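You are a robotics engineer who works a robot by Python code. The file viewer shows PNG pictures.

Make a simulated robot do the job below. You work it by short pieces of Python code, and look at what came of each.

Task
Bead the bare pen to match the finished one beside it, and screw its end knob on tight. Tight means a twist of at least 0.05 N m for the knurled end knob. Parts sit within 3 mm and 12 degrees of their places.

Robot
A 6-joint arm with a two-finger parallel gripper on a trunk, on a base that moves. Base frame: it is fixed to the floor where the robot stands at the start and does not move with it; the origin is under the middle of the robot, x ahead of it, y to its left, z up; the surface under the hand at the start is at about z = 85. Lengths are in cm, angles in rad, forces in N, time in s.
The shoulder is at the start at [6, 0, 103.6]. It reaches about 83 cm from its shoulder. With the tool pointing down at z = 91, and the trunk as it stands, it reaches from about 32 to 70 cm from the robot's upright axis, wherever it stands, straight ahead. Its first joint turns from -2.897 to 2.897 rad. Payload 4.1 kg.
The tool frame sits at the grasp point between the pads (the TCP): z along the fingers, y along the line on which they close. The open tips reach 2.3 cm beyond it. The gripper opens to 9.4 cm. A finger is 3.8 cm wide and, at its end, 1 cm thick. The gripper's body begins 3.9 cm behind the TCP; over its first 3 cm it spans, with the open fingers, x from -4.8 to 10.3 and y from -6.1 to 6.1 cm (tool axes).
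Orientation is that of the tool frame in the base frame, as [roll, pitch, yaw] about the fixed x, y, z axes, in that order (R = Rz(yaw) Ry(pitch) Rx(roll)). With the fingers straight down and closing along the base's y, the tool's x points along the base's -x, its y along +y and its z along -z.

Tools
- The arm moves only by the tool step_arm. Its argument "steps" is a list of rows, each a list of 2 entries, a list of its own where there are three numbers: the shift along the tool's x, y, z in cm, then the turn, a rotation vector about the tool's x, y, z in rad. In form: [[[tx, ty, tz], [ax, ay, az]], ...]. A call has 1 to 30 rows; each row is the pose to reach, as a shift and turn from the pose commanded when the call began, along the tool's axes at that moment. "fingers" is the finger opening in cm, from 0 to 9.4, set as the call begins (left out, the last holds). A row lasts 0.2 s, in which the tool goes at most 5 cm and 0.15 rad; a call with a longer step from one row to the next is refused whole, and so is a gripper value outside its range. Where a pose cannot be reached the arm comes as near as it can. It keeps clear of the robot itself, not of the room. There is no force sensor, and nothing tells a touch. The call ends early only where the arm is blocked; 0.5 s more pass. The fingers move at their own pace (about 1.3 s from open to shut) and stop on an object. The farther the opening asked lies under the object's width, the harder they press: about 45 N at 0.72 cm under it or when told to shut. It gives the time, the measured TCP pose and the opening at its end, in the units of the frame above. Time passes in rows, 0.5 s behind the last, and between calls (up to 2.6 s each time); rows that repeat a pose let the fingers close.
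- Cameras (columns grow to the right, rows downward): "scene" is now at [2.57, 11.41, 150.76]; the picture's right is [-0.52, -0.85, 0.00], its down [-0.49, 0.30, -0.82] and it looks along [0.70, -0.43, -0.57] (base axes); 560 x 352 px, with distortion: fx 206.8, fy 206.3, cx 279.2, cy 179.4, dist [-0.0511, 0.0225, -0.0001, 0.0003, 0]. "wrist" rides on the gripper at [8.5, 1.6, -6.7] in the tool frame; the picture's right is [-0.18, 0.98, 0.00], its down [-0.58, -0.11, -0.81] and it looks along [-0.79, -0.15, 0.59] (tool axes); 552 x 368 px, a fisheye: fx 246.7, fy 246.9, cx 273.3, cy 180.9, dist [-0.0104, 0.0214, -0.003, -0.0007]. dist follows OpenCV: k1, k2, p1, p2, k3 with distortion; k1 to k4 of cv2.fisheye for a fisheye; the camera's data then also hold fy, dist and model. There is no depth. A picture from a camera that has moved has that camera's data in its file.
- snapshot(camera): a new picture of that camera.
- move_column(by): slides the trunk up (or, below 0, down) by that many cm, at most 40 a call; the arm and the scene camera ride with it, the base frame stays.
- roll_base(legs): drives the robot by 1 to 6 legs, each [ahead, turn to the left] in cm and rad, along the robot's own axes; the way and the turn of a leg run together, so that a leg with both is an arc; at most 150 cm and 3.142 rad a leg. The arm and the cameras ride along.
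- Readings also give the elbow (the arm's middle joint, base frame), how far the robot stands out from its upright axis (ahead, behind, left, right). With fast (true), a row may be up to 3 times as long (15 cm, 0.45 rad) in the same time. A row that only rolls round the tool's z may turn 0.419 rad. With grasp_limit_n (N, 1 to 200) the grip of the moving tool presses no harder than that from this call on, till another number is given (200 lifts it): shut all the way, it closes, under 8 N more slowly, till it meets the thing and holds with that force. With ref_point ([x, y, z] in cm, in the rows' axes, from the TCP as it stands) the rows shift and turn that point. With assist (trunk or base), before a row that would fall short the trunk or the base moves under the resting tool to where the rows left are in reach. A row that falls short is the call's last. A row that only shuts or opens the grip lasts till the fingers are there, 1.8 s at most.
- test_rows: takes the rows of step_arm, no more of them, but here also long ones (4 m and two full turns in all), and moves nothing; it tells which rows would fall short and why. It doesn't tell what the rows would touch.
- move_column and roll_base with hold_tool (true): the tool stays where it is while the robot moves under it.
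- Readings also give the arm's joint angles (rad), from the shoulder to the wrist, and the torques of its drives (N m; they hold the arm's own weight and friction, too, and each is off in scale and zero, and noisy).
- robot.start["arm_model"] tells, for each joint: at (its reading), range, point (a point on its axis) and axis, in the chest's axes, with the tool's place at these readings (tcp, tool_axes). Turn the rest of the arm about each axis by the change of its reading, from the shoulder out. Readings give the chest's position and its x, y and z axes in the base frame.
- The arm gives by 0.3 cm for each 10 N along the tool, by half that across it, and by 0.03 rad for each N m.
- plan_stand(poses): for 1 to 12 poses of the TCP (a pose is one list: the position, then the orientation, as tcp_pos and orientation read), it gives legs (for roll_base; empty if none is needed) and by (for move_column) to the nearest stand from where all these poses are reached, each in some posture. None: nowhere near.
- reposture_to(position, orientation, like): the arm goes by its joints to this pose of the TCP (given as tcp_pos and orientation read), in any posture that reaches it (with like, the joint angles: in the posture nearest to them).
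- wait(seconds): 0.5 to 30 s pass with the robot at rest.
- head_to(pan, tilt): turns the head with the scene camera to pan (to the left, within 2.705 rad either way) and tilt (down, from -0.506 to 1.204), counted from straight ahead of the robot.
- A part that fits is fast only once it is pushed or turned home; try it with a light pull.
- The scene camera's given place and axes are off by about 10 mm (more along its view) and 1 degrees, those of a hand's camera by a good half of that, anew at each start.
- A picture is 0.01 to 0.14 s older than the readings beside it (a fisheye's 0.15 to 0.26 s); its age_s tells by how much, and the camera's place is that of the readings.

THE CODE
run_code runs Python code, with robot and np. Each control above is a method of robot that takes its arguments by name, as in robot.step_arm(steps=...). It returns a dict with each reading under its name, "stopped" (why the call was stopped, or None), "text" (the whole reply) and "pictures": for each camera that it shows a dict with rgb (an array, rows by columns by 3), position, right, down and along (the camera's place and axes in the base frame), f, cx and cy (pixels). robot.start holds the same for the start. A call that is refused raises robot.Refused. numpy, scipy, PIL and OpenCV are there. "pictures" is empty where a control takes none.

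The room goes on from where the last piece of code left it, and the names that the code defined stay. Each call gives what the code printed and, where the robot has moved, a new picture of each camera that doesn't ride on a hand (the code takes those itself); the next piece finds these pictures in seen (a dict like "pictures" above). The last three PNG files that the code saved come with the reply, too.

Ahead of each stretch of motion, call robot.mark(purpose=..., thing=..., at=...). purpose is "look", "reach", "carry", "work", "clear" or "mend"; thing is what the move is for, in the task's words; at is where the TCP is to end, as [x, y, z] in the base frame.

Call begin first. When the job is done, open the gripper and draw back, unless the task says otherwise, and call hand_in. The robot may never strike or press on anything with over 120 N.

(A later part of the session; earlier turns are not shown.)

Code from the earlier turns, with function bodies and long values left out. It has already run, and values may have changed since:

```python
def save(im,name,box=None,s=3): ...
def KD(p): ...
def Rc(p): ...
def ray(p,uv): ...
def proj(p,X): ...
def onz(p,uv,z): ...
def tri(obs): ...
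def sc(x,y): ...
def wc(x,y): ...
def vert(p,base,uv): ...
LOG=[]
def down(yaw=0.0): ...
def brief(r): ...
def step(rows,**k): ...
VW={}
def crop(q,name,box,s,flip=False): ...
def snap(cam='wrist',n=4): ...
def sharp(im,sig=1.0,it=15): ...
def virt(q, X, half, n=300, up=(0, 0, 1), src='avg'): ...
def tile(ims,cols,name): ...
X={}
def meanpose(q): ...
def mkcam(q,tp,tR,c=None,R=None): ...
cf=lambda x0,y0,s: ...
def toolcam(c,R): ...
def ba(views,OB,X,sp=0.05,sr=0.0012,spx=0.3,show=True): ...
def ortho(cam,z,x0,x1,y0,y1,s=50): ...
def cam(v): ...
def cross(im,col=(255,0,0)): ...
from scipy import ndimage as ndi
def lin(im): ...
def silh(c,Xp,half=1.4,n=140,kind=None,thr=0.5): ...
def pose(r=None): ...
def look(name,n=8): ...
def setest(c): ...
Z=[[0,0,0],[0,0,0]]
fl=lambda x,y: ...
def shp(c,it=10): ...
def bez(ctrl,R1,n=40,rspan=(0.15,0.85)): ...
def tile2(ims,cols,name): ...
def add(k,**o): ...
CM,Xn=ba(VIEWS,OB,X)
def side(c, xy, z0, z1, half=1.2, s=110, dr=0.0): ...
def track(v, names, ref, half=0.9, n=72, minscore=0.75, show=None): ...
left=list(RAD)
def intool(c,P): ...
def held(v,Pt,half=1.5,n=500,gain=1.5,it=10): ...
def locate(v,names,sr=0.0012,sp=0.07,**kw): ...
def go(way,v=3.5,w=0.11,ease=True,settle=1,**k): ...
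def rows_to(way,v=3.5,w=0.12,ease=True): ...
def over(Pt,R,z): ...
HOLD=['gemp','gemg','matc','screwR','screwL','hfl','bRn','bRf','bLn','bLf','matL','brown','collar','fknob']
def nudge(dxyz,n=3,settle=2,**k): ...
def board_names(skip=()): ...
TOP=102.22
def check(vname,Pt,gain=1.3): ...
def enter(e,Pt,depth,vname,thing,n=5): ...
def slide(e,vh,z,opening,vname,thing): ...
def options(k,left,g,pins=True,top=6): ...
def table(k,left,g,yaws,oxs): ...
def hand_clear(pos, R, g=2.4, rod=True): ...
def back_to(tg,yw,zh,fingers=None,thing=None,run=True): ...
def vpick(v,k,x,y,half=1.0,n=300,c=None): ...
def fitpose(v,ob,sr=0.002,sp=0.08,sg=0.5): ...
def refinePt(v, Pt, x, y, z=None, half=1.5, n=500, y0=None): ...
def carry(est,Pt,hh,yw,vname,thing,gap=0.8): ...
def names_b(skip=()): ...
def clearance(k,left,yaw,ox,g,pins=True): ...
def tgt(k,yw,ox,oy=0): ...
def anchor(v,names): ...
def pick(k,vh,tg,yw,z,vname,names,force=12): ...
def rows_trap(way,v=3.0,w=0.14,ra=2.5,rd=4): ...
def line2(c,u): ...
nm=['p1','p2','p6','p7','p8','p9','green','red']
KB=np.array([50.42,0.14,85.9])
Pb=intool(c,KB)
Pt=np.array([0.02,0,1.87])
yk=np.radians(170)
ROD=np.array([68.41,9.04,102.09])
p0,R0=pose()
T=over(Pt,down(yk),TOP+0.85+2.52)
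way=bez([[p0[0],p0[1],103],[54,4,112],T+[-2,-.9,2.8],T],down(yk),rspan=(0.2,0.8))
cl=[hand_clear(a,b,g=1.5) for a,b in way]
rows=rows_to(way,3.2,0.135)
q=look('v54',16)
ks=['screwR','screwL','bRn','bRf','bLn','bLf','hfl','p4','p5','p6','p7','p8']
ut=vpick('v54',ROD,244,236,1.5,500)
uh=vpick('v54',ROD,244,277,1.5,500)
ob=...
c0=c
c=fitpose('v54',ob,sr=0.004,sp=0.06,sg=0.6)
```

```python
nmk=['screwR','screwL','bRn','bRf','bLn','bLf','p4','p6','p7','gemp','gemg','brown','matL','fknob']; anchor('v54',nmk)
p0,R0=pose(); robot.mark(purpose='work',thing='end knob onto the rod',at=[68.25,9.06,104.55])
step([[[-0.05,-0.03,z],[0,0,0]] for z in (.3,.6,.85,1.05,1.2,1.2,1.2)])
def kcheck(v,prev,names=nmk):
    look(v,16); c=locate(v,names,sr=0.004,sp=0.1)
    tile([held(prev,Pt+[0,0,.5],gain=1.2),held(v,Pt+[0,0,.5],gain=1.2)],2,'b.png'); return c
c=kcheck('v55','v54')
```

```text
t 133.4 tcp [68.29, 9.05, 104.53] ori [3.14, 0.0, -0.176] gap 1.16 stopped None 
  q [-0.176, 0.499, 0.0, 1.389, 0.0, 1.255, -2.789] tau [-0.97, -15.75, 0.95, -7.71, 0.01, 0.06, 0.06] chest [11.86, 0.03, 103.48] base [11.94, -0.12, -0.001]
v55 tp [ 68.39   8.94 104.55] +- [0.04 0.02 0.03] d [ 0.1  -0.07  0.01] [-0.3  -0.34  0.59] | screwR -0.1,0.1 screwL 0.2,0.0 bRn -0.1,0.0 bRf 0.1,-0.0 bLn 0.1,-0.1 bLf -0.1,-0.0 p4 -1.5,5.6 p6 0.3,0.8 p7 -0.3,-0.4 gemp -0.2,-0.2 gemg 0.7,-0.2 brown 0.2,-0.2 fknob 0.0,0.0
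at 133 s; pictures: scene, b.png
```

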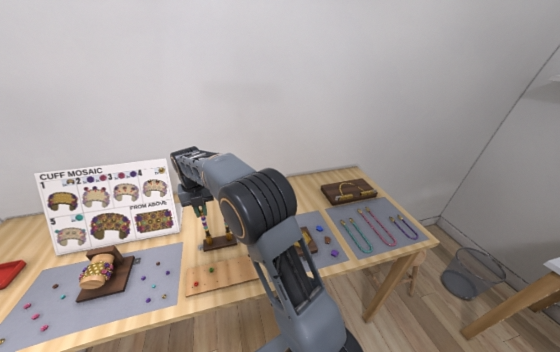

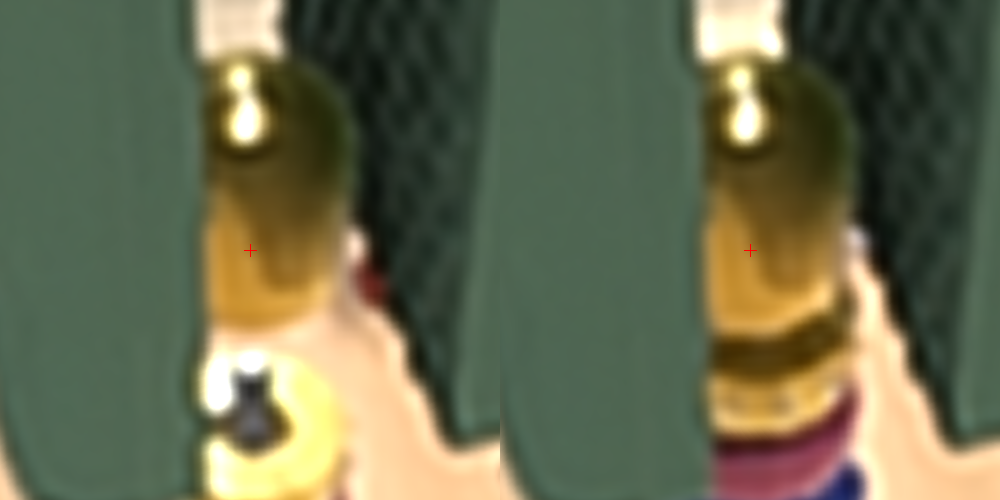

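```python
step([[[-0.03,0,z],[0,0,0]] for z in (.12,.25,.25,.25)])
c=kcheck('v56','v55')
```

```text
t 134.3 tcp [68.31, 9.05, 104.44] ori [3.14, 0.0, -0.176] gap 1.16 stopped None 
  q [-0.176, 0.501, 0.0, 1.393, 0.0, 1.25, -2.789] tau [-0.62, -16.19, 0.99, -7.41, 0.02, 0.0, 0.02] chest [11.85, 0.03, 103.48] base [11.94, -0.12, -0.001]
v56 tp [ 68.43   9.01 104.25] +- [0.08 0.05 0.03] d [ 0.16  0.   -0.07] [-0.36 -0.33  0.56] | screwR -0.3,0.2 screwL 0.1,-0.1 bRn -0.0,0.2 bRf 0.0,-0.0 bLn 0.0,-0.3 bLf -0.2,0.1 p6 0.4,0.7 p7 -0.2,-0.1 gemp -0.2,-0.1 gemg 1.4,-0.3 brown 0.1,-0.1
at 134 s; pictures: scene, b.png
```

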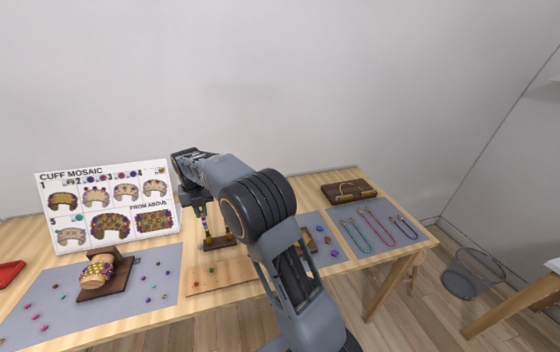

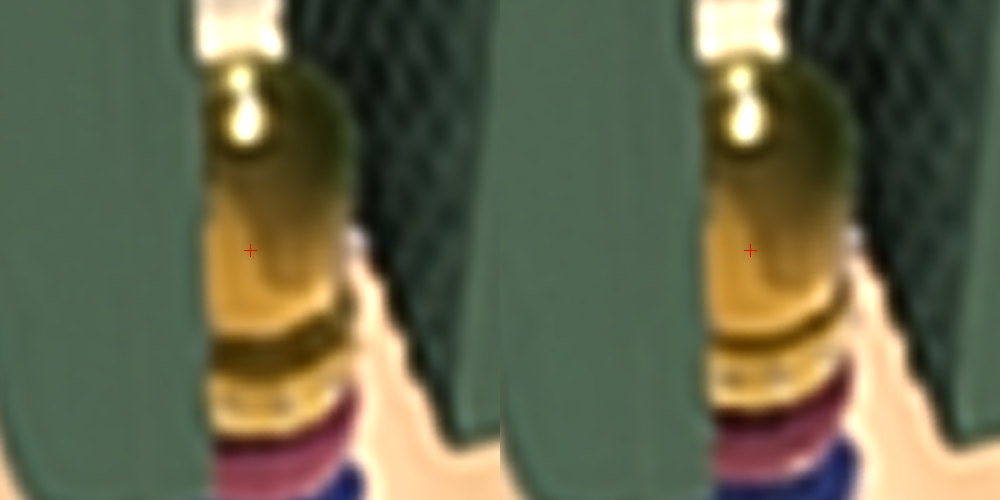

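```python
def turn(ang,dz0=0.0,dz1=0.0,dxy=(0,0),w=0.3,settle=0,**k):
    n=int(np.ceil(abs(ang)/w))+1; kk=np.arange(n)+.5; sp=np.minimum(1,np.minimum(kk,n-kk)/1.2); s=np.cumsum(sp)/sp.sum()
    rows=[[[dxy[0]*u,dxy[1]*u,dz0+(dz1-dz0)*u],[0,0,ang*u]] for u in s]
    return step(rows+[rows[-1]]*settle,**k)
robot.mark(purpose='work',thing='end knob (screw it on)',at=[68.3,9.05,104.15])
try:
    turn(2.85,0.1,0.17,settle=2,grasp_limit_n=10)
except robot.Refused as ex:
    print('refused',ex)
look('v57',16); c=locate('v57',HOLD[:-2],sr=0.002); print(intool(c,ROD)-Pt)
tile([held('v56',Pt+[0,0,.5],gain=1.2),held('v57',Pt+[0,0,.5],gain=1.2)],2,'b.png'); save(VW['v57']['rgb'],'a.png',None,2.4)
```

```text
t 137.0 tcp [68.19, 9.03, 104.3] ori [-3.139, 0.004, -3.03] gap 1.16 stopped None 
  q [-0.18, 0.496, 0.0, 1.401, -0.003, 1.241, 0.068] tau [-0.64, -14.73, 1.02, -6.35, 0.05, 0.14, -0.01] chest [11.84, 0.03, 103.48] base [11.94, -0.12, -0.001]
v57 tp [ 68.26   9.06 104.24] +- [0.04 0.04 0.04] d [ 0.02  0.01 -0.05] [ 0.14 -0.04  0.33] | gemg 0.3,0.1 matc -0.2,-0.0 screwR 0.3,0.1 screwL -0.0,-0.2 hfl -0.6,0.1 bRf 0.2,-0.1 bLn -0.1,0.2 bLf -0.2,0.2 matL 0.1,-0.2 brown 0.4,-0.2
[-0.15 -0.04  0.28]
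at 137 s; pictures: scene, b.png, a.png
```

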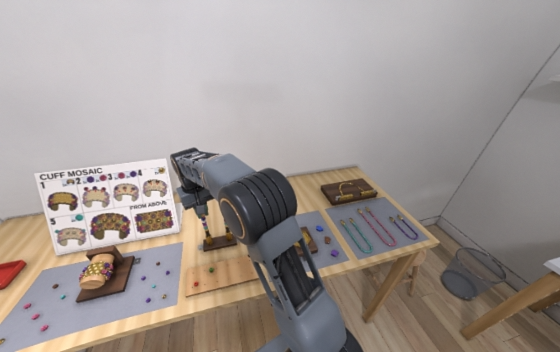

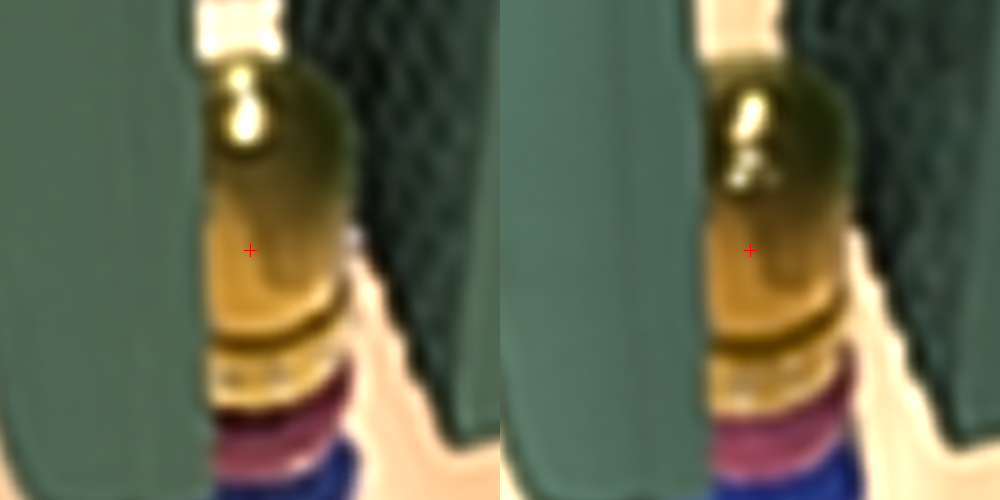

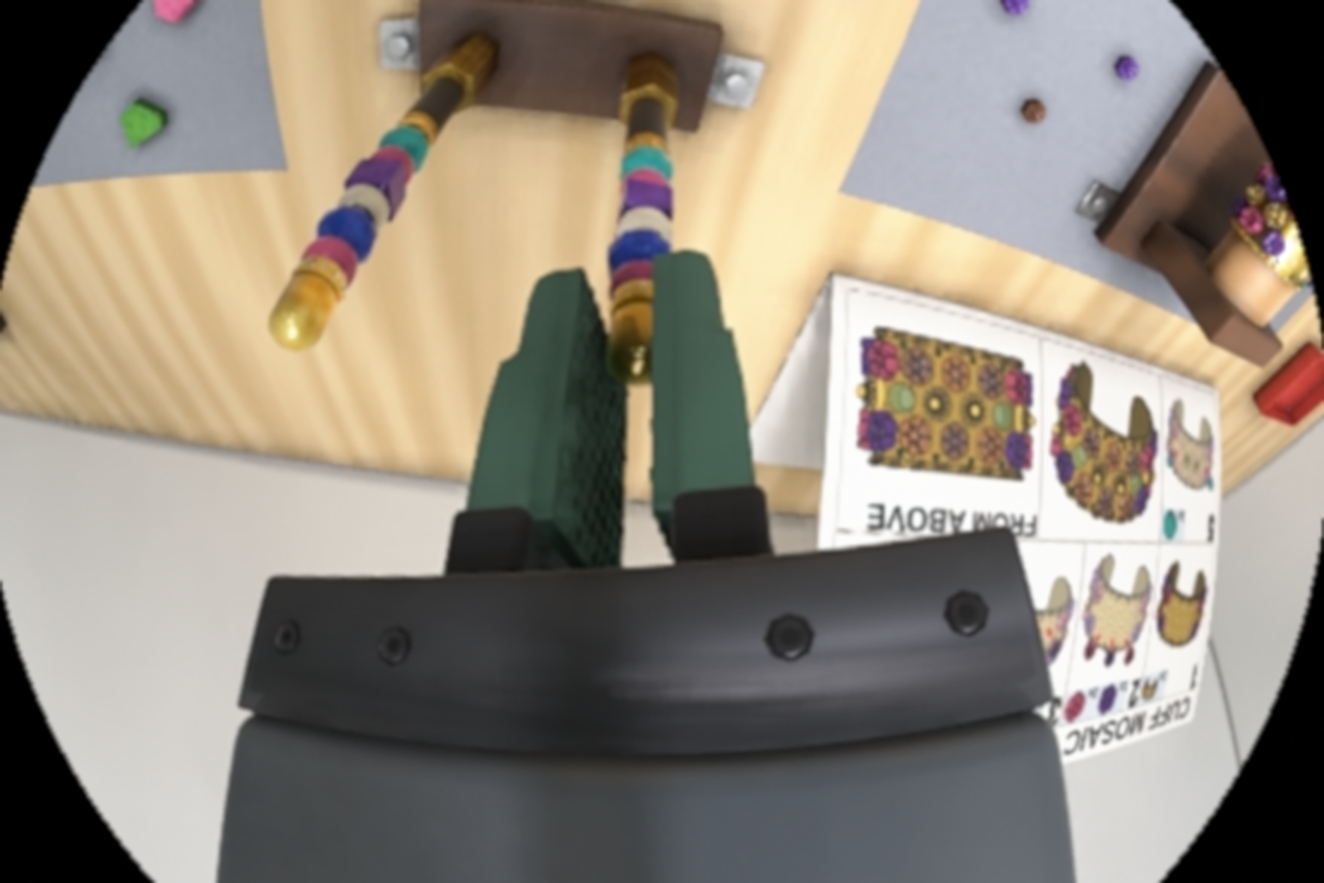

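```python
turn(2.72,0.0,0.03,dxy=(-0.06,0),settle=2)
look('v58',16); c=locate('v58',nmk,sr=0.004,sp=0.1)
tile([held(v,Pt+[0,0,.5],gain=1.2) for v in('v56','v57','v58')],3,'b.png')
```

```text
t 139.7 tcp [68.24, 9.0, 104.27] ori [3.141, -0.001, 0.532] gap 1.16 stopped None 
  q [-0.178, 0.499, 0.0, 1.396, 0.0, 1.244, 2.789] tau [-0.66, -14.79, 0.94, -6.42, 0.01, 0.03, 0.01] chest [11.84, 0.03, 103.48] base [11.94, -0.12, -0.001]
v58 tp [ 68.48   9.09 104.32] +- [0.18 0.11 0.1 ] d [0.29 0.15 0.07] [ 0.19 -0.52  0.15] | screwR -0.0,-0.1 bRn -3.9,2.3 bRf 0.4,0.6 bLn -0.4,-3.1 gemp 1.2,-1.0
at 140 s; pictures: scene, b.png
```

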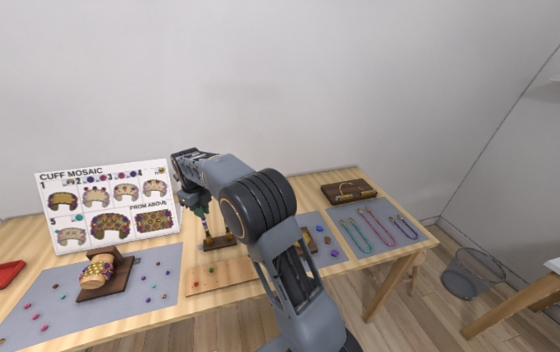

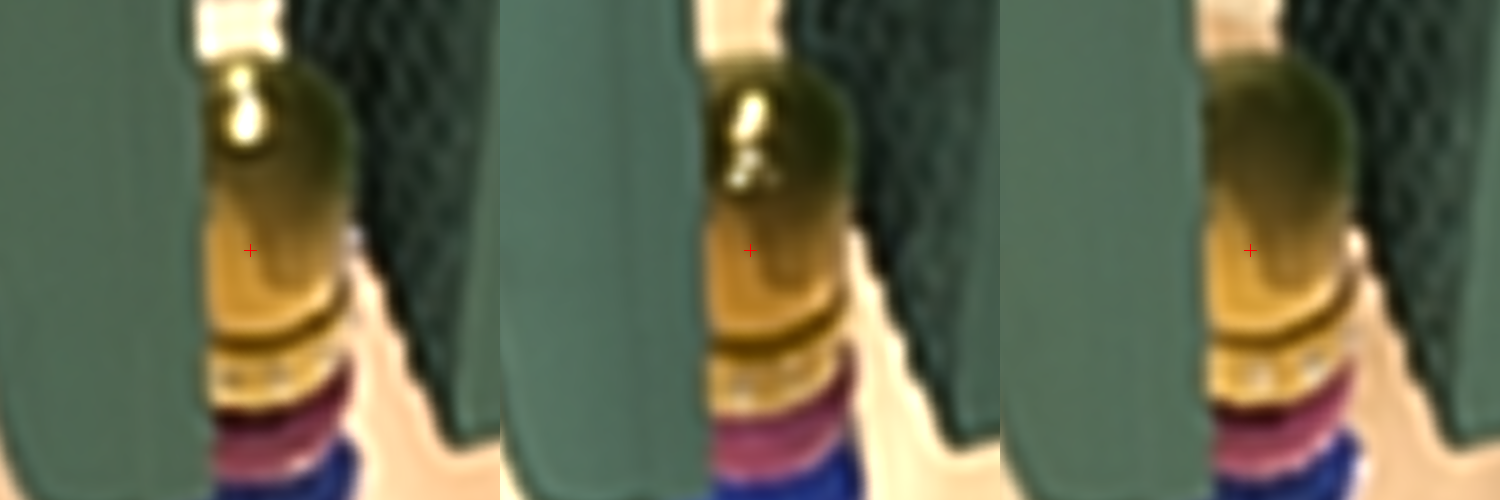

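```python
robot.mark(purpose='work',thing='end knob (wind back and grip anew)',at=[68.3,9.05,104.3])
step([Z],fingers=1.9)
look('v59',12)
turn(-5.57,-0.1,-0.14,w=0.39,settle=2)
look('v60',16); c=locate('v60',nmk,sr=0.004,sp=0.1)
tile([held(v,Pt+[0,0,.5],gain=1.2) for v in('v56','v59','v60')],3,'b.png')
tile([side(shp(c),[68.43,9.0],99,104,s=160,dr=.62),side(shp(c),X['fknob'][:2],99,104,s=160,dr=.62)],2,'a.png')
```

```text
t 140.5 tcp [68.22, 8.91, 103.99] ori [-3.14, 0.001, 0.538] gap 1.94 stopped None 
  q [-0.176, 0.501, 0.0, 1.398, 0.0, 1.243, 2.782] tau [-0.83, -16.48, 0.92, -7.28, -0.02, -0.06, -0.01] chest [11.85, 0.03, 103.48] base [11.94, -0.12, -0.001]
t 144.2 tcp [68.28, 9.06, 104.27] ori [-3.141, 0.002, -0.174] gap 1.94 stopped None 
  q [-0.178, 0.503, 0.0, 1.391, 0.0, 1.25, -2.789] tau [-0.65, -16.08, 0.96, -7.34, 0.06, 0.02, 0.06] chest [11.85, 0.03, 103.48] base [11.94, -0.12, -0.001]
v60 tp [ 68.49   9.1  104.19] +- [0.07 0.05 0.03] d [ 0.19 -0.   -0.02] [-0.36 -0.15  0.12] | screwR -0.0,0.2 screwL 0.1,-0.0 bRn -0.1,0.2 bRf -0.1,-0.1 bLn 0.0,-0.2 bLf -0.1,0.0 p6 0.4,1.3 p7 -0.2,-0.0 gemp -0.2,-0.1 gemg 2.6,-0.5 brown -0.0,-0.2
at 144 s; pictures: scene, b.png, a.png
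```

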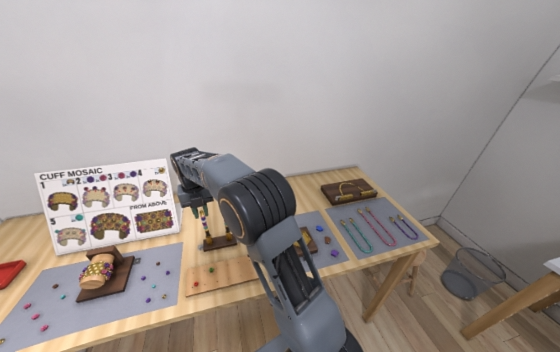

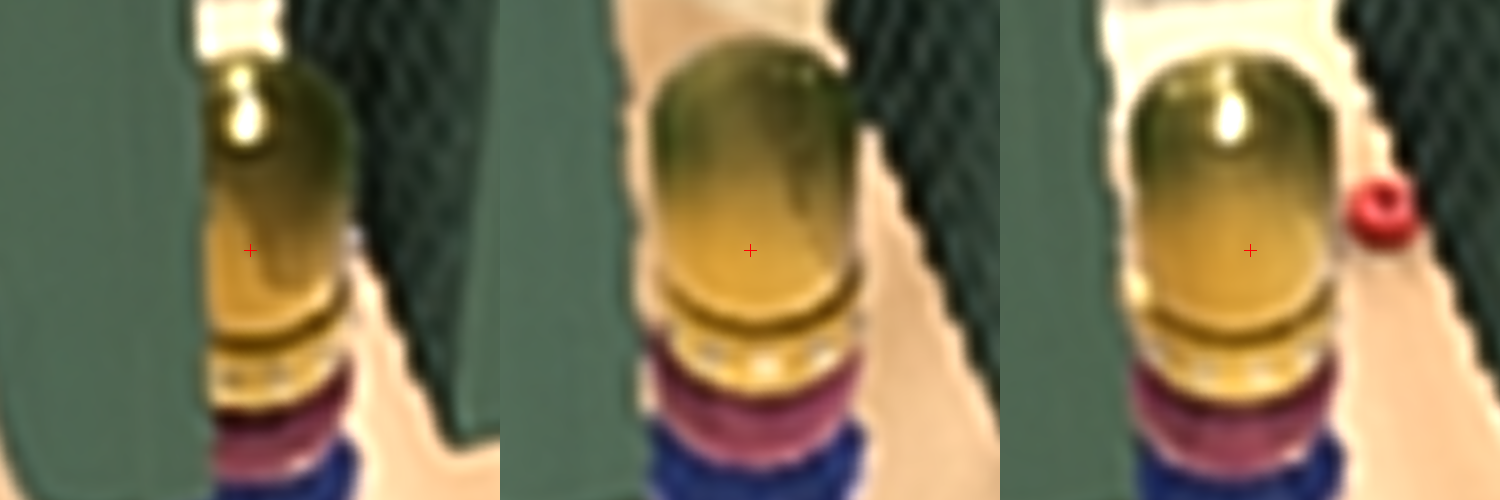

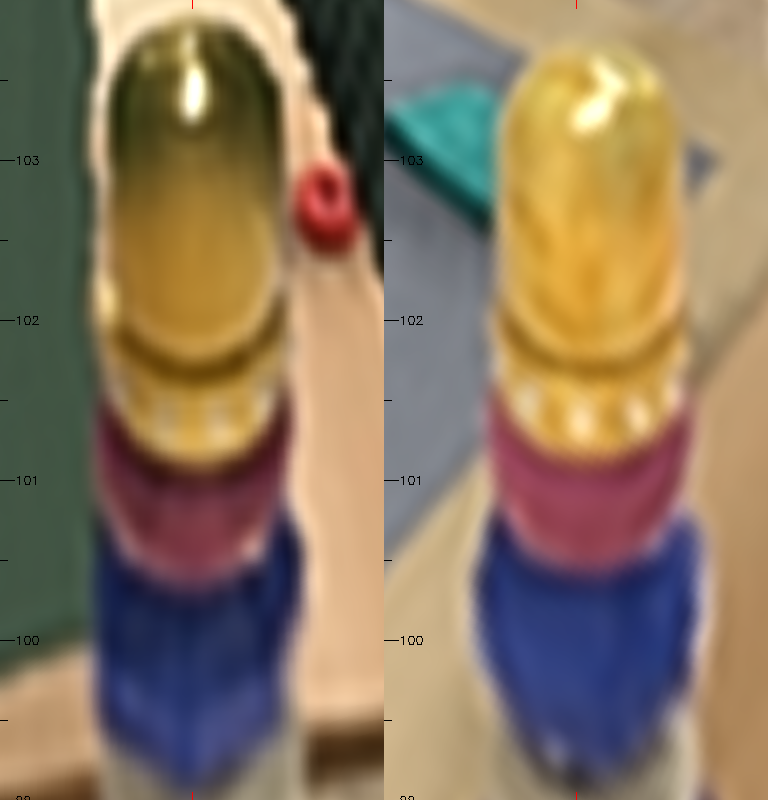

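```python
robot.mark(purpose='work',thing='end knob (screw it on)',at=[68.3,9.0,104.2])
step([[[0,0.06,-0.03],[0,0,0]]],fingers=0,grasp_limit_n=10)
look('v61',12)
turn(2.85,0.04,0.08,settle=0)
look('v62',16); c=locate('v62',HOLD[:-2],sr=0.002); print(intool(c,ROD)-Pt)
tile([held(v,Pt+[0,0,.5],gain=1.2) for v in('v61','v57','v62')],3,'b.png')
```

```text
t 145.2 tcp [68.46, 9.01, 104.22] ori [-3.141, 0.002, -0.174] gap 1.22 stopped None 
  q [-0.176, 0.504, 0.0, 1.389, 0.0, 1.25, -2.791] tau [-0.63, -15.9, 1.0, -7.41, 0.02, 0.03, 0.04] chest [11.85, 0.03, 103.48] base [11.94, -0.12, -0.001]
t 147.9 tcp [68.3, 9.08, 104.17] ori [-3.138, 0.0, -3.025] gap 1.16 stopped None 
  q [-0.178, 0.501, 0.0, 1.395, -0.003, 1.244, 0.061] tau [-0.03, -15.56, 0.91, -7.79, 0.12, 0.16, 0.01] chest [11.84, 0.03, 103.48] base [11.94, -0.12, -0.001]
v62 tp [ 68.35   9.03 104.13] +- [0.04 0.05 0.04] d [ 0.02 -0.   -0.11] [ 0.26 -0.04  0.37] | gemg 0.5,0.1 matc -0.1,-0.1 screwR 0.2,0.1 screwL -0.2,-0.2 hfl -0.5,0.0 bRf 0.1,-0.1 bLn 0.0,0.2 bLf -0.2,0.2 matL 0.0,-0.2 brown 0.9,-0.1
[-0.07 -0.    0.17]
at 148 s; pictures: scene, b.png
```

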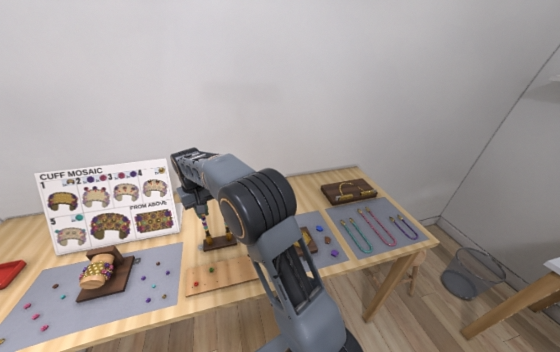

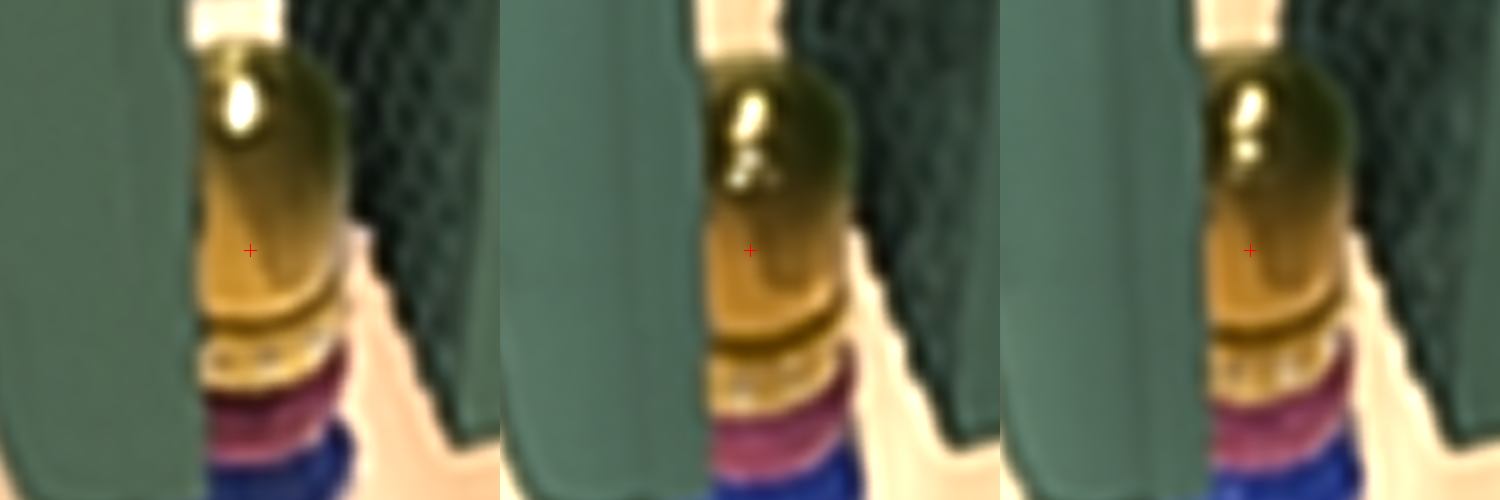

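```python
def prof(v):
    im=held(v,Pt+[0,0,.5],gain=1.0,it=10).astype(float); im[244:257,244:257]=im[230:243,244:257]
    return im[:,238:272].mean(1)
def edges(v):
    p_=prof(v); g=ndi.gaussian_filter1d(p_[:,1]/p_[:,1][270:300].mean(),2); d=np.gradient(g); out=[]
    r_=ndi.gaussian_filter1d(p_[:,2]/(p_.sum(1)+1),2); dr=np.gradient(r_)
    def pk(a,lo,hi):
        i=lo+np.argmax(a[lo:hi]); return i+.5*(a[i-1]-a[i+1])/(a[i-1]-2*a[i]+a[i+1])
    top=pk(-d,25,80); kb=pk(-d,305,350); st=pk(d,int(kb)+3,int(kb)+45); sb=pk(-d,int(kb)+50,int(kb)+105); pb=pk(dr,int(sb)+40,min(498,int(sb)+90))
    print(v,'top %.1f knobbase %.1f | dark %.1f spacerbottom %.1f pinkbottom %.1f | top->sb %.1f'%(top,kb,st-kb,sb-kb,pb-kb,sb-top))
for v in ['v55','v56','v60','v61','v57','v62','v58','v59']: edges(v)
```

```text
v55 top 53.4 knobbase 334.4 | dark 40.7 spacerbottom 98.1 pinkbottom 161.7 | top->sb 379.1
v56 top 50.1 knobbase 333.5 | dark 22.3 spacerbottom 72.9 pinkbottom 156.0 | top->sb 356.3
v60 top 54.9 knobbase 327.0 | dark 21.3 spacerbottom 71.2 pinkbottom 154.4 | top->sb 343.4
v61 top 38.7 knobbase 316.7 | dark 20.7 spacerbottom 72.5 pinkbottom 155.5 | top->sb 350.5
v57 top 55.1 knobbase 334.4 | dark 24.2 spacerbottom 80.2 pinkbottom 154.4 | top->sb 359.4
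v62 top 46.4 knobbase 325.2 | dark 23.5 spacerbottom 79.7 pinkbottom 148.6 | top->sb 358.5
v58 top 48.4 knobbase 332.4 | dark 18.4 spacerbottom 72.0 pinkbottom 156.6 | top->sb 356.0
v59 top 38.1 knobbase 319.5 | dark 21.0 spacerbottom 72.3 pinkbottom 153.8 | top->sb 353.7
at 148 s; pictures: none, as the robot has not moved
```

```python
def feel(n=3,d=0.02,m=4):
    out=[]
    for i in range(n):
        r=step([[[0,0,0],[0,0,d*(j+1)]] for j in range(m)]); out.append(r['joint torques'][6])
    print('T7',out,np.mean(out)); return out
feel()
print('baseline',np.mean([r['joint torques'][6] for r in LOG[:55]]),np.std([r['joint torques'][6] for r in LOG[:55]]))
```

```text
t 149.0 tcp [68.31, 9.09, 104.17] ori [-3.137, 0.0, -3.105] gap 1.16 stopped None 
  q [-0.178, 0.503, 0.0, 1.393, -0.003, 1.246, 0.141] tau [-0.75, -16.1, 0.97, -7.34, 0.01, 0.02, 0.06] chest [11.85, 0.03, 103.48] base [11.94, -0.12, -0.001]
t 150.0 tcp [68.26, 9.07, 104.17] ori [-3.137, 0.002, 3.097] gap 1.16 stopped None 
  q [-0.178, 0.499, 0.0, 1.396, -0.003, 1.244, 0.223] tau [-0.73, -15.92, 0.98, -7.24, 0.01, 0.08, 0.04] chest [11.85, 0.03, 103.48] base [11.94, -0.12, -0.001]
t 151.0 tcp [68.25, 9.09, 104.17] ori [-3.137, 0.0, 3.019] gap 1.16 stopped None 
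  q [-0.178, 0.501, 0.0, 1.396, -0.005, 1.244, 0.302] tau [-0.79, -15.57, 0.92, -7.54, 0.01, 0.09, 0.07] chest [11.85, 0.03, 103.48] base [11.94, -0.12, -0.001]
T7 [0.06, 0.04, 0.07] 0.05666666666666667
baseline 0.03145454545454546 0.026451889901079717
at 151 s; pictures: scene
```

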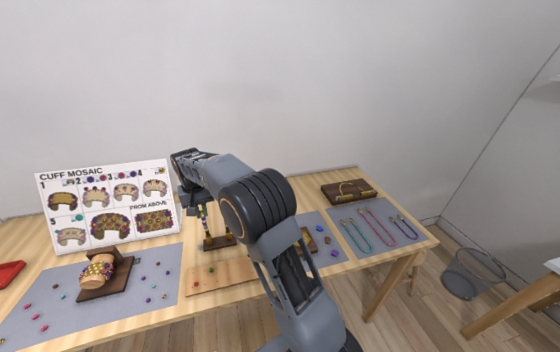

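```python
look('v63',16); c=locate('v63',HOLD[:-2],sr=0.002)
robot.mark(purpose='work',thing='end knob (light pull)',at=[68.3,9.05,104.45])
step([[[0,0,-z],[0,0,0]] for z in(.15,.3,.3,.3)])
look('v64',16); c=locate('v64',HOLD[:-2],sr=0.002)
for v in('v63','v64'): edges(v)
tile([held(v,Pt+[0,0,.5],gain=1.2) for v in('v63','v64')],2,'b.png')
tile([side(shp(CM[v]),[68.35,9.05],88,104,s=60,dr=.62) for v in('v63','v64')],2,'a.png')
```

```text
v63 tp [ 68.31   9.08 104.16] +- [0.05 0.04 0.04] d [ 0.08  0.03 -0.03] [ 0.09 -0.13  2.1 ] | matc -0.2,-0.1 screwR 0.4,0.4 screwL -0.9,0.3 hfl 0.1,-0.4 bRn 0.2,0.5 bRf 0.4,-0.1 bLn -1.1,-0.2 bLf 0.3,-0.4 matL 0.0,0.4 brown 0.2,-0.1
t 151.8 tcp [68.35, 9.16, 104.5] ori [-3.137, 0.0, 3.019] gap 1.16 stopped None 
  q [-0.18, 0.499, 0.0, 1.391, -0.005, 1.253, 0.302] tau [-0.65, -16.22, 0.9, -7.5, 0.07, 0.1, 0.03] chest [11.86, 0.03, 103.48] base [11.94, -0.12, -0.001]
v64 tp [ 68.36   9.07 104.44] +- [0.04 0.05 0.03] d [-0.    0.05 -0.02] [ 0.32 -0.05  0.09] | gemp 0.2,-0.0 gemg -0.0,-0.2 matc -0.5,-0.1 screwR 0.3,0.3 screwL -0.9,0.4 hfl 0.2,-0.4 bRn -0.2,0.6 bRf 0.6,0.0 bLn -1.2,-0.6 bLf 0.4,-0.5 matL 0.1,0.7 brown 0.1,-0.0
v63 top 46.7 knobbase 325.3 | dark 22.5 spacerbottom 81.4 pinkbottom 148.3 | top->sb 359.9
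v64 top 46.7 knobbase 325.3 | dark 22.7 spacerbottom 80.6 pinkbottom 147.8 | top->sb 359.2
at 152 s; pictures: scene, b.png, a.png
```

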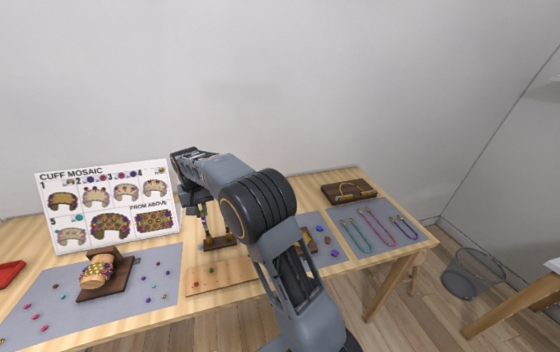

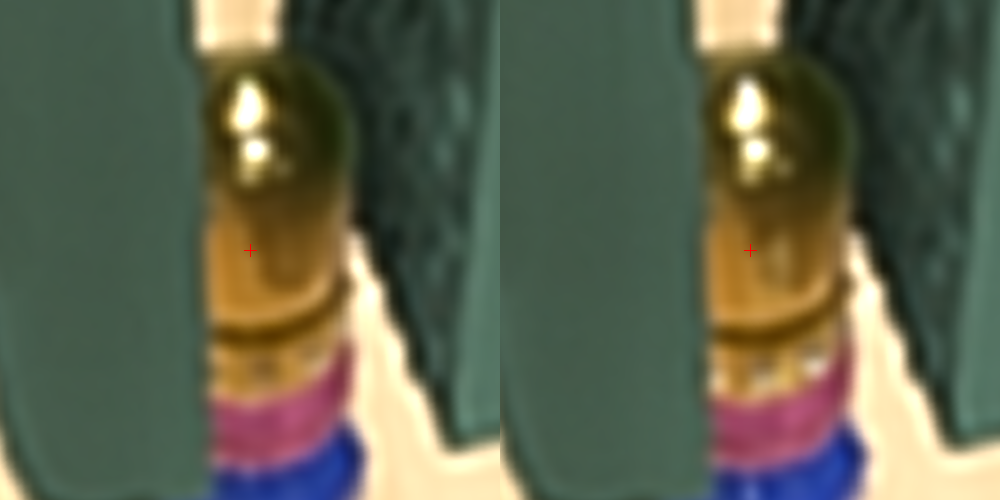

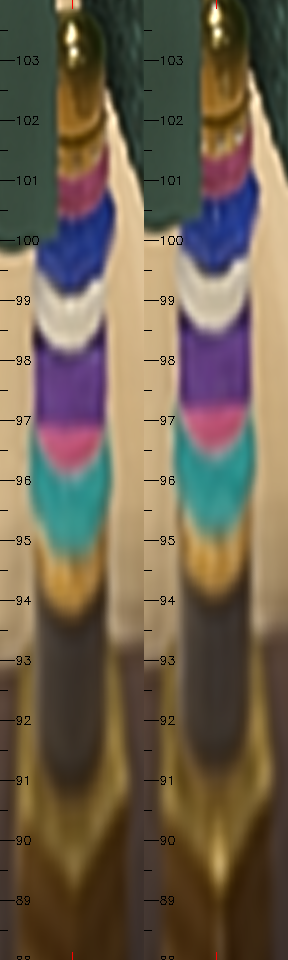

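```python
robot.mark(purpose='work',thing='end knob (screw it on)',at=[68.3,9.05,104.15])
step([[[0,0,z],[0,0,0]] for z in(.15,.3,.33)],fingers=0,grasp_limit_n=20)
feel(3,0.025,4)
look('v65',16); edges('v65')
tile([held(v,Pt+[0,0,.5],gain=1.2) for v in('v63','v65')],2,'b.png')
```

```text
t 152.6 tcp [68.26, 8.92, 104.16] ori [-3.138, -0.002, 3.019] gap 1.16 stopped None 
  q [-0.176, 0.501, 0.0, 1.395, -0.003, 1.246, 0.3] tau [-1.24, -15.25, 0.99, -7.56, -0.02, 0.03, 0.07] chest [11.84, 0.03, 103.49] base [11.94, -0.12, -0.001]
t 153.9 tcp [68.27, 8.97, 104.16] ori [-3.137, 0.002, 2.916] gap 1.16 stopped None 
  q [-0.178, 0.503, 0.0, 1.395, -0.005, 1.248, 0.405] tau [-0.91, -15.65, 0.93, -7.26, 0.0, 0.09, 0.05] chest [11.85, 0.03, 103.48] base [11.94, -0.12, -0.001]
t 155.0 tcp [68.25, 9.0, 104.08] ori [-3.14, 0.004, 2.819] gap 1.16 stopped None 
  q [-0.178, 0.497, 0.0, 1.401, -0.002, 1.239, 0.501] tau [0.24, -16.15, 1.0, -6.85, -0.05, 0.14, 0.05] chest [11.85, 0.03, 103.48] base [11.94, -0.12, -0.001]
t 156.1 tcp [68.27, 9.0, 104.08] ori [-3.14, 0.003, 2.714] gap 1.16 stopped None 
  q [-0.178, 0.497, 0.0, 1.4, -0.002, 1.241, 0.604] tau [-0.72, -15.61, 1.02, -7.27, 0.0, 0.09, 0.07] chest [11.85, 0.03, 103.48] base [11.94, -0.12, -0.001]
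T7 [0.05, 0.05, 0.07] 0.05666666666666667
v65 top 46.7 knobbase 325.1 | dark 21.2 spacerbottom 82.0 pinkbottom 148.0 | top->sb 360.5
at 156 s; pictures: scene, b.png
```

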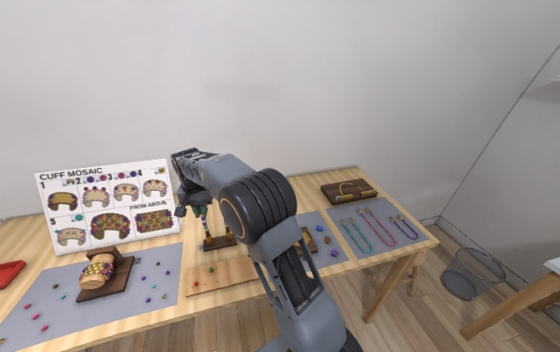

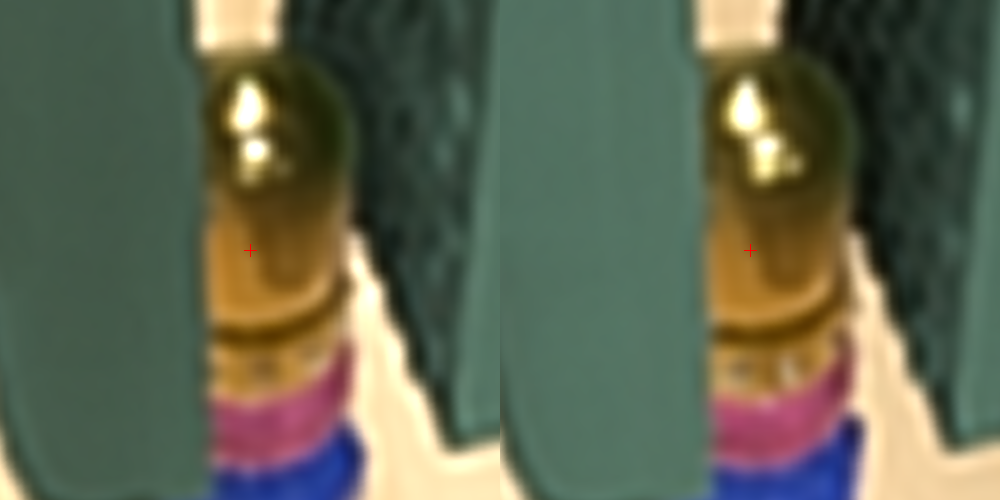

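```python
def screw(ang,dz0=0.0,dz1=0.0,w=0.33,**k):
    tail=[0.08,0.03,0.03]; a=ang-sum(tail); n=int(np.ceil(a/w+.5)); sp=np.minimum(1,(np.arange(n)+.6)/1.2); sp[-1]=min(sp[-1],.6)
    while a*sp.max()/sp.sum()>0.4: n+=1; sp=np.minimum(1,(np.arange(n)+.6)/1.2); sp[-1]=.6
    s=np.cumsum(np.r_[sp*a/sp.sum(),tail])
    return step([[[0,0,dz0+(dz1-dz0)*x/ang],[0,0,x]] for x in s],**k)
screw(2.2,0.03,0.05,grasp_limit_n=12)
look('v66',16); edges('v66')
tile([held(v,Pt+[0,0,.5],gain=1.2) for v in('v58','v66')],2,'b.png')
```

```text
t 158.4 tcp [68.35, 8.99, 104.17] ori [3.139, 0.001, 0.513] gap 1.16 stopped None 
  q [-0.178, 0.503, 0.0, 1.393, -0.002, 1.246, 2.806] tau [-0.63, -15.19, 0.91, -6.29, 0.04, -0.04, 0.07] chest [11.84, 0.03, 103.48] base [11.94, -0.12, -0.001]
v66 top 46.1 knobbase 321.9 | dark 17.5 spacerbottom 69.7 pinkbottom 150.4 | top->sb 345.5
at 158 s; pictures: scene, b.png
```

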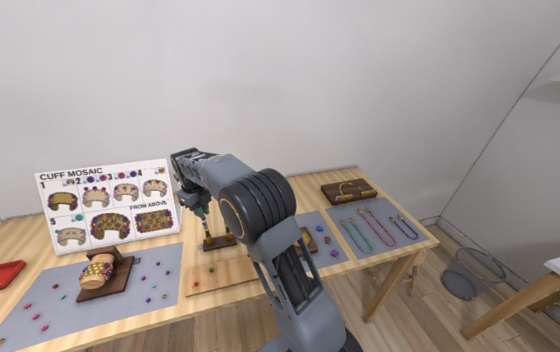

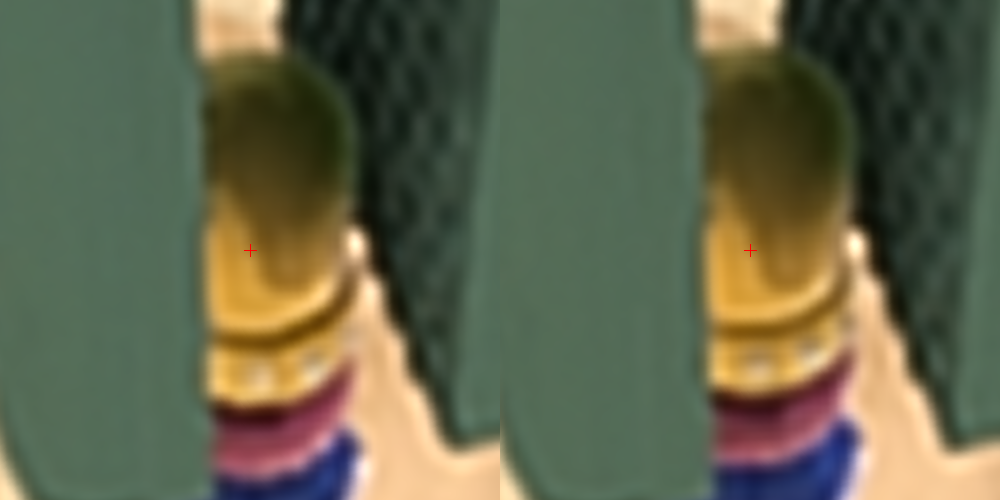

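```python
robot.mark(purpose='work',thing='end knob (wind back and grip anew)',at=[68.3,9.05,104.2])
step([Z],fingers=1.9)
turn(-5.6,-0.1,-0.17,w=0.39,settle=0)
look('v67',16); c=locate('v67',nmk,sr=0.004,sp=0.1)
edges('v67')
tile([held(v,Pt+[0,0,.5],gain=1.2) for v in('v60','v67')],2,'b.png')
```

```text
t 159.1 tcp [68.33, 9.0, 104.02] ori [3.139, 0.002, 0.52] gap 1.92 stopped None 
  q [-0.176, 0.506, 0.0, 1.391, -0.002, 1.244, 2.798] tau [-0.69, -16.52, 0.89, -7.14, 0.0, -0.07, -0.01] chest [11.85, 0.03, 103.48] base [11.94, -0.12, -0.001]
t 162.7 tcp [68.28, 9.0, 104.15] ori [3.141, -0.002, -0.164] gap 1.92 stopped None 
  q [-0.176, 0.499, 0.0, 1.398, 0.0, 1.244, -2.801] tau [-1.01, -15.41, 1.07, -7.53, -0.01, 0.06, 0.0] chest [11.85, 0.03, 103.48] base [11.94, -0.12, -0.001]
v67 tp [ 68.43   8.97 104.21] +- [0.07 0.08 0.05] d [ 0.17 -0.03  0.02] [-0.31  0.01 -4.11] | screwR -0.0,0.1 screwL 0.2,-0.3 bRn 0.2,-0.0 bRf -0.1,-0.2 bLn 0.2,-0.1 bLf -0.4,0.0 p6 -0.1,0.2 p7 -0.1,0.2
v67 top 56.8 knobbase 334.0 | dark 19.8 spacerbottom 70.2 pinkbottom 154.9 | top->sb 347.4
at 163 s; pictures: scene, b.png
```

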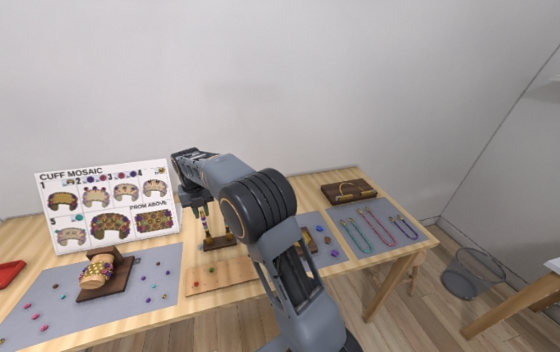

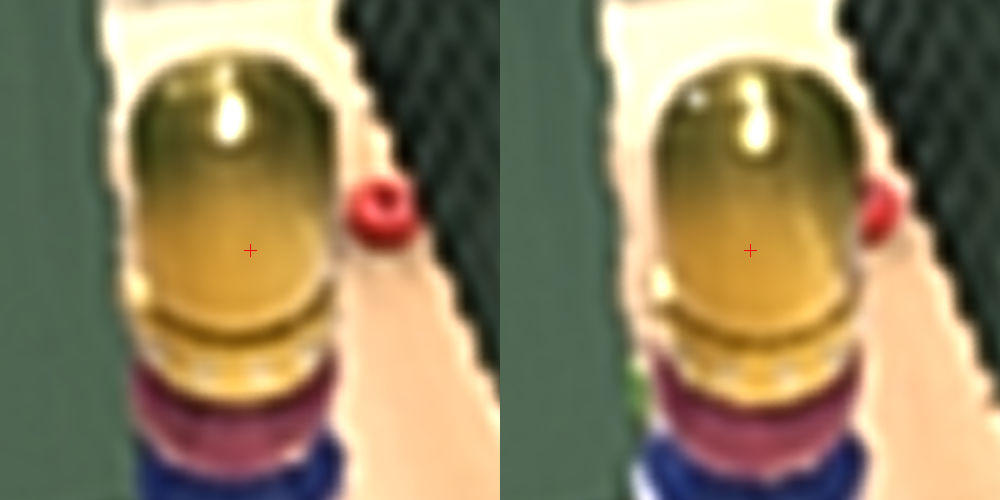

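```python
robot.mark(purpose='work',thing='end knob (screw it tight)',at=[68.3,9.0,104.1])
step([Z],fingers=0,grasp_limit_n=12)
look('v68',12); edges('v68')
screw(2.85,0.06,0.1)
look('v69',16); edges('v69')
tile([held(v,Pt+[0,0,.5],gain=1.2) for v in('v68','v62','v69')],3,'b.png')
```

```text
t 163.9 tcp [68.29, 9.03, 104.13] ori [3.141, -0.002, -0.162] gap 1.15 stopped None 
  q [-0.178, 0.499, 0.0, 1.396, -0.002, 1.244, -2.801] tau [-0.8, -15.65, 0.98, -7.46, 0.02, 0.03, 0.04] chest [11.85, 0.03, 103.48] base [11.94, -0.12, -0.001]
v68 top 56.1 knobbase 334.3 | dark 21.4 spacerbottom 70.3 pinkbottom 154.6 | top->sb 348.6
t 166.7 tcp [68.2, 9.08, 104.21] ori [-3.14, -0.004, -3.016] gap 1.14 stopped None 
  q [-0.178, 0.503, 0.0, 1.393, 0.0, 1.251, 0.052] tau [-0.78, -15.49, 0.94, -7.55, 0.05, 0.13, 0.08] chest [11.85, 0.03, 103.48] base [11.94, -0.12, -0.001]
v69 top 56.3 knobbase 335.3 | dark 21.8 spacerbottom 71.0 pinkbottom 145.5 | top->sb 350.0
at 167 s; pictures: scene, b.png
```

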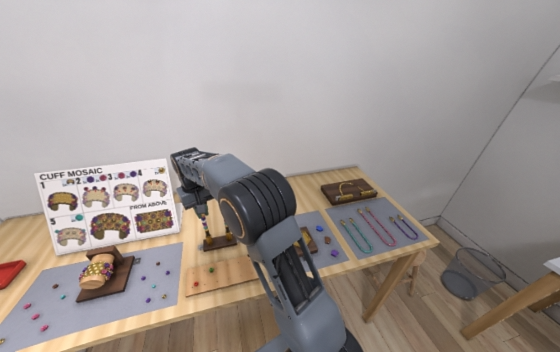

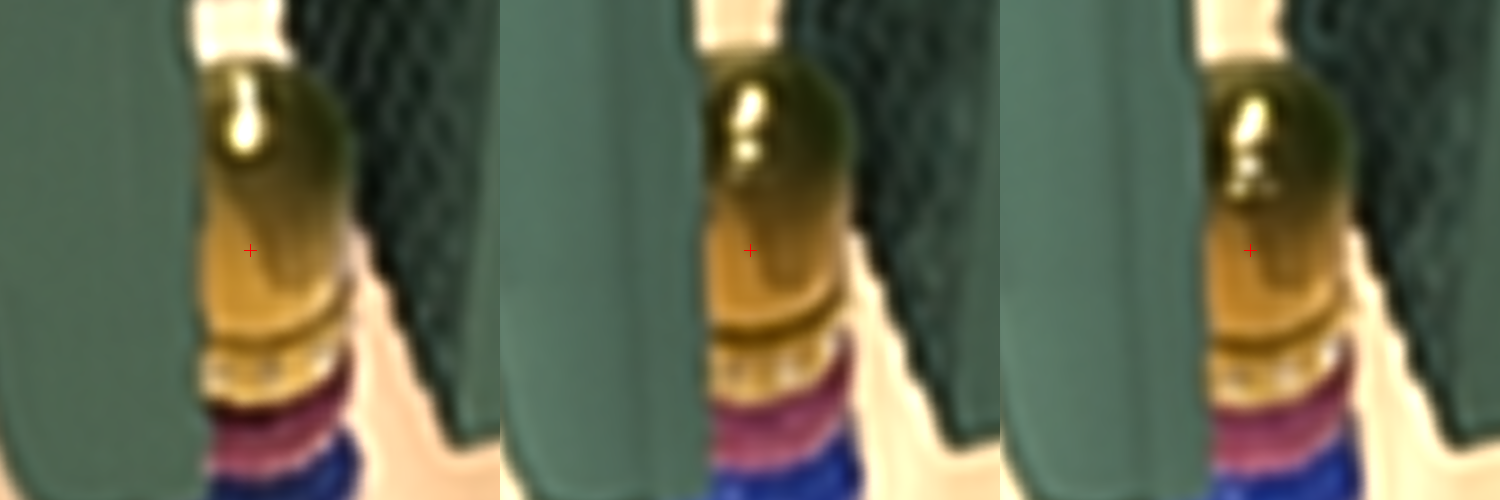

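```python
screw(2.4,0.03,0.06)
look('v70',16); edges('v70')
tile([held(v,Pt+[0,0,.5],gain=1.2) for v in('v58','v66','v70')],3,'b.png')
```

```text
t 169.1 tcp [68.33, 9.07, 104.23] ori [-3.14, 0.0, 0.868] gap 1.14 stopped None 
  q [-0.176, 0.501, 0.0, 1.396, 0.002, 1.246, 2.449] tau [-0.8, -16.17, 1.03, -6.88, -0.05, 0.01, 0.04] chest [11.85, 0.03, 103.48] base [11.94, -0.12, -0.001]
v70 top 56.4 knobbase 332.9 | dark 17.6 spacerbottom 68.6 pinkbottom 148.1 | top->sb 345.1
at 169 s; pictures: scene, b.png
```

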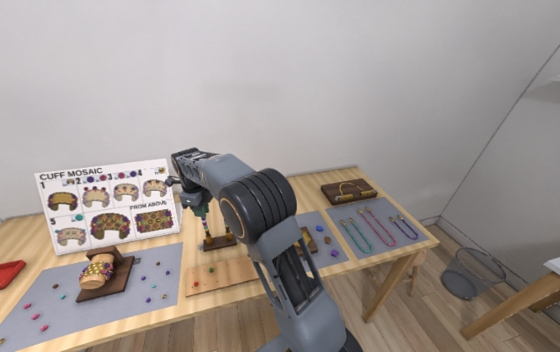

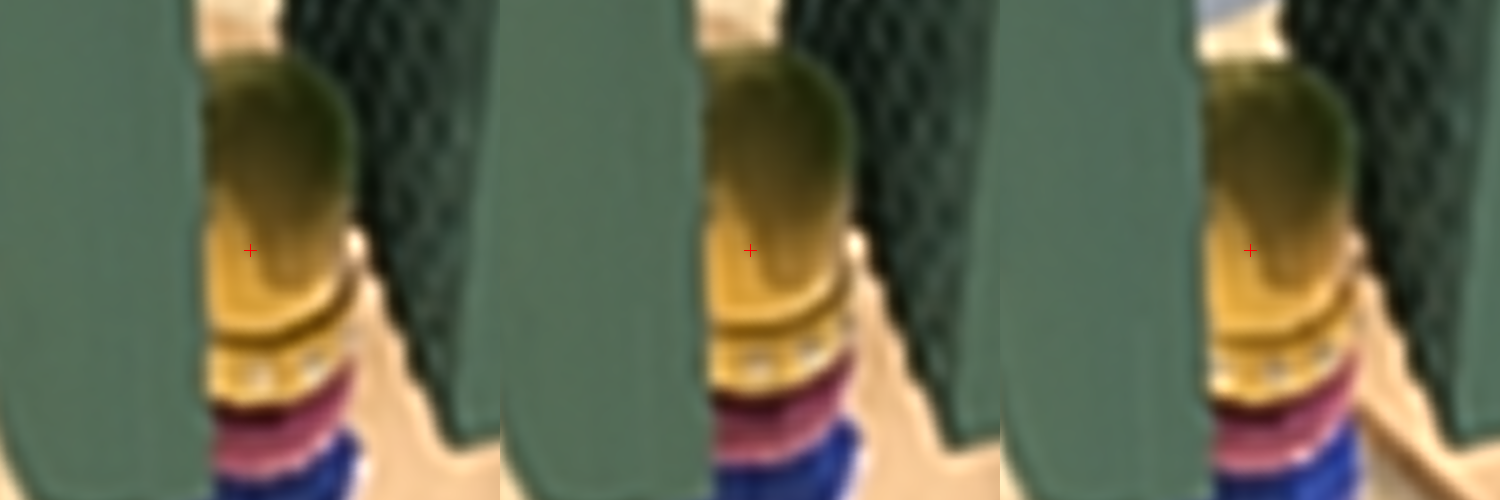

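```python
robot.mark(purpose='work',thing='end knob (wind back and grip anew)',at=[68.3,9.05,104.2])
step([Z],fingers=1.9)
turn(-5.25,-0.06,-0.1,w=0.39,settle=0)
look('v71',16); edges('v71')
tile([held(v,Pt+[0,0,.5],gain=1.2) for v in('v60','v67','v71')],3,'b.png')
```

```text
t 169.8 tcp [68.33, 9.08, 104.22] ori [-3.14, 0.0, 0.868] gap 1.97 stopped None 
  q [-0.176, 0.501, 0.0, 1.396, 0.002, 1.246, 2.45] tau [-0.57, -15.82, 0.98, -7.48, 0.08, 0.04, 0.02] chest [11.85, 0.03, 103.48] base [11.94, -0.12, -0.001]
t 173.2 tcp [68.28, 9.12, 104.23] ori [3.14, -0.003, -0.165] gap 1.97 stopped None 
  q [-0.178, 0.499, 0.0, 1.4, -0.003, 1.243, -2.798] tau [-0.48, -16.12, 0.98, -7.38, 0.0, 0.02, 0.03] chest [11.85, 0.03, 103.48] base [11.94, -0.12, -0.001]
v71 top 56.7 knobbase 333.9 | dark 18.3 spacerbottom 64.1 pinkbottom 147.1 | top->sb 341.2
at 173 s; pictures: scene, b.png
```

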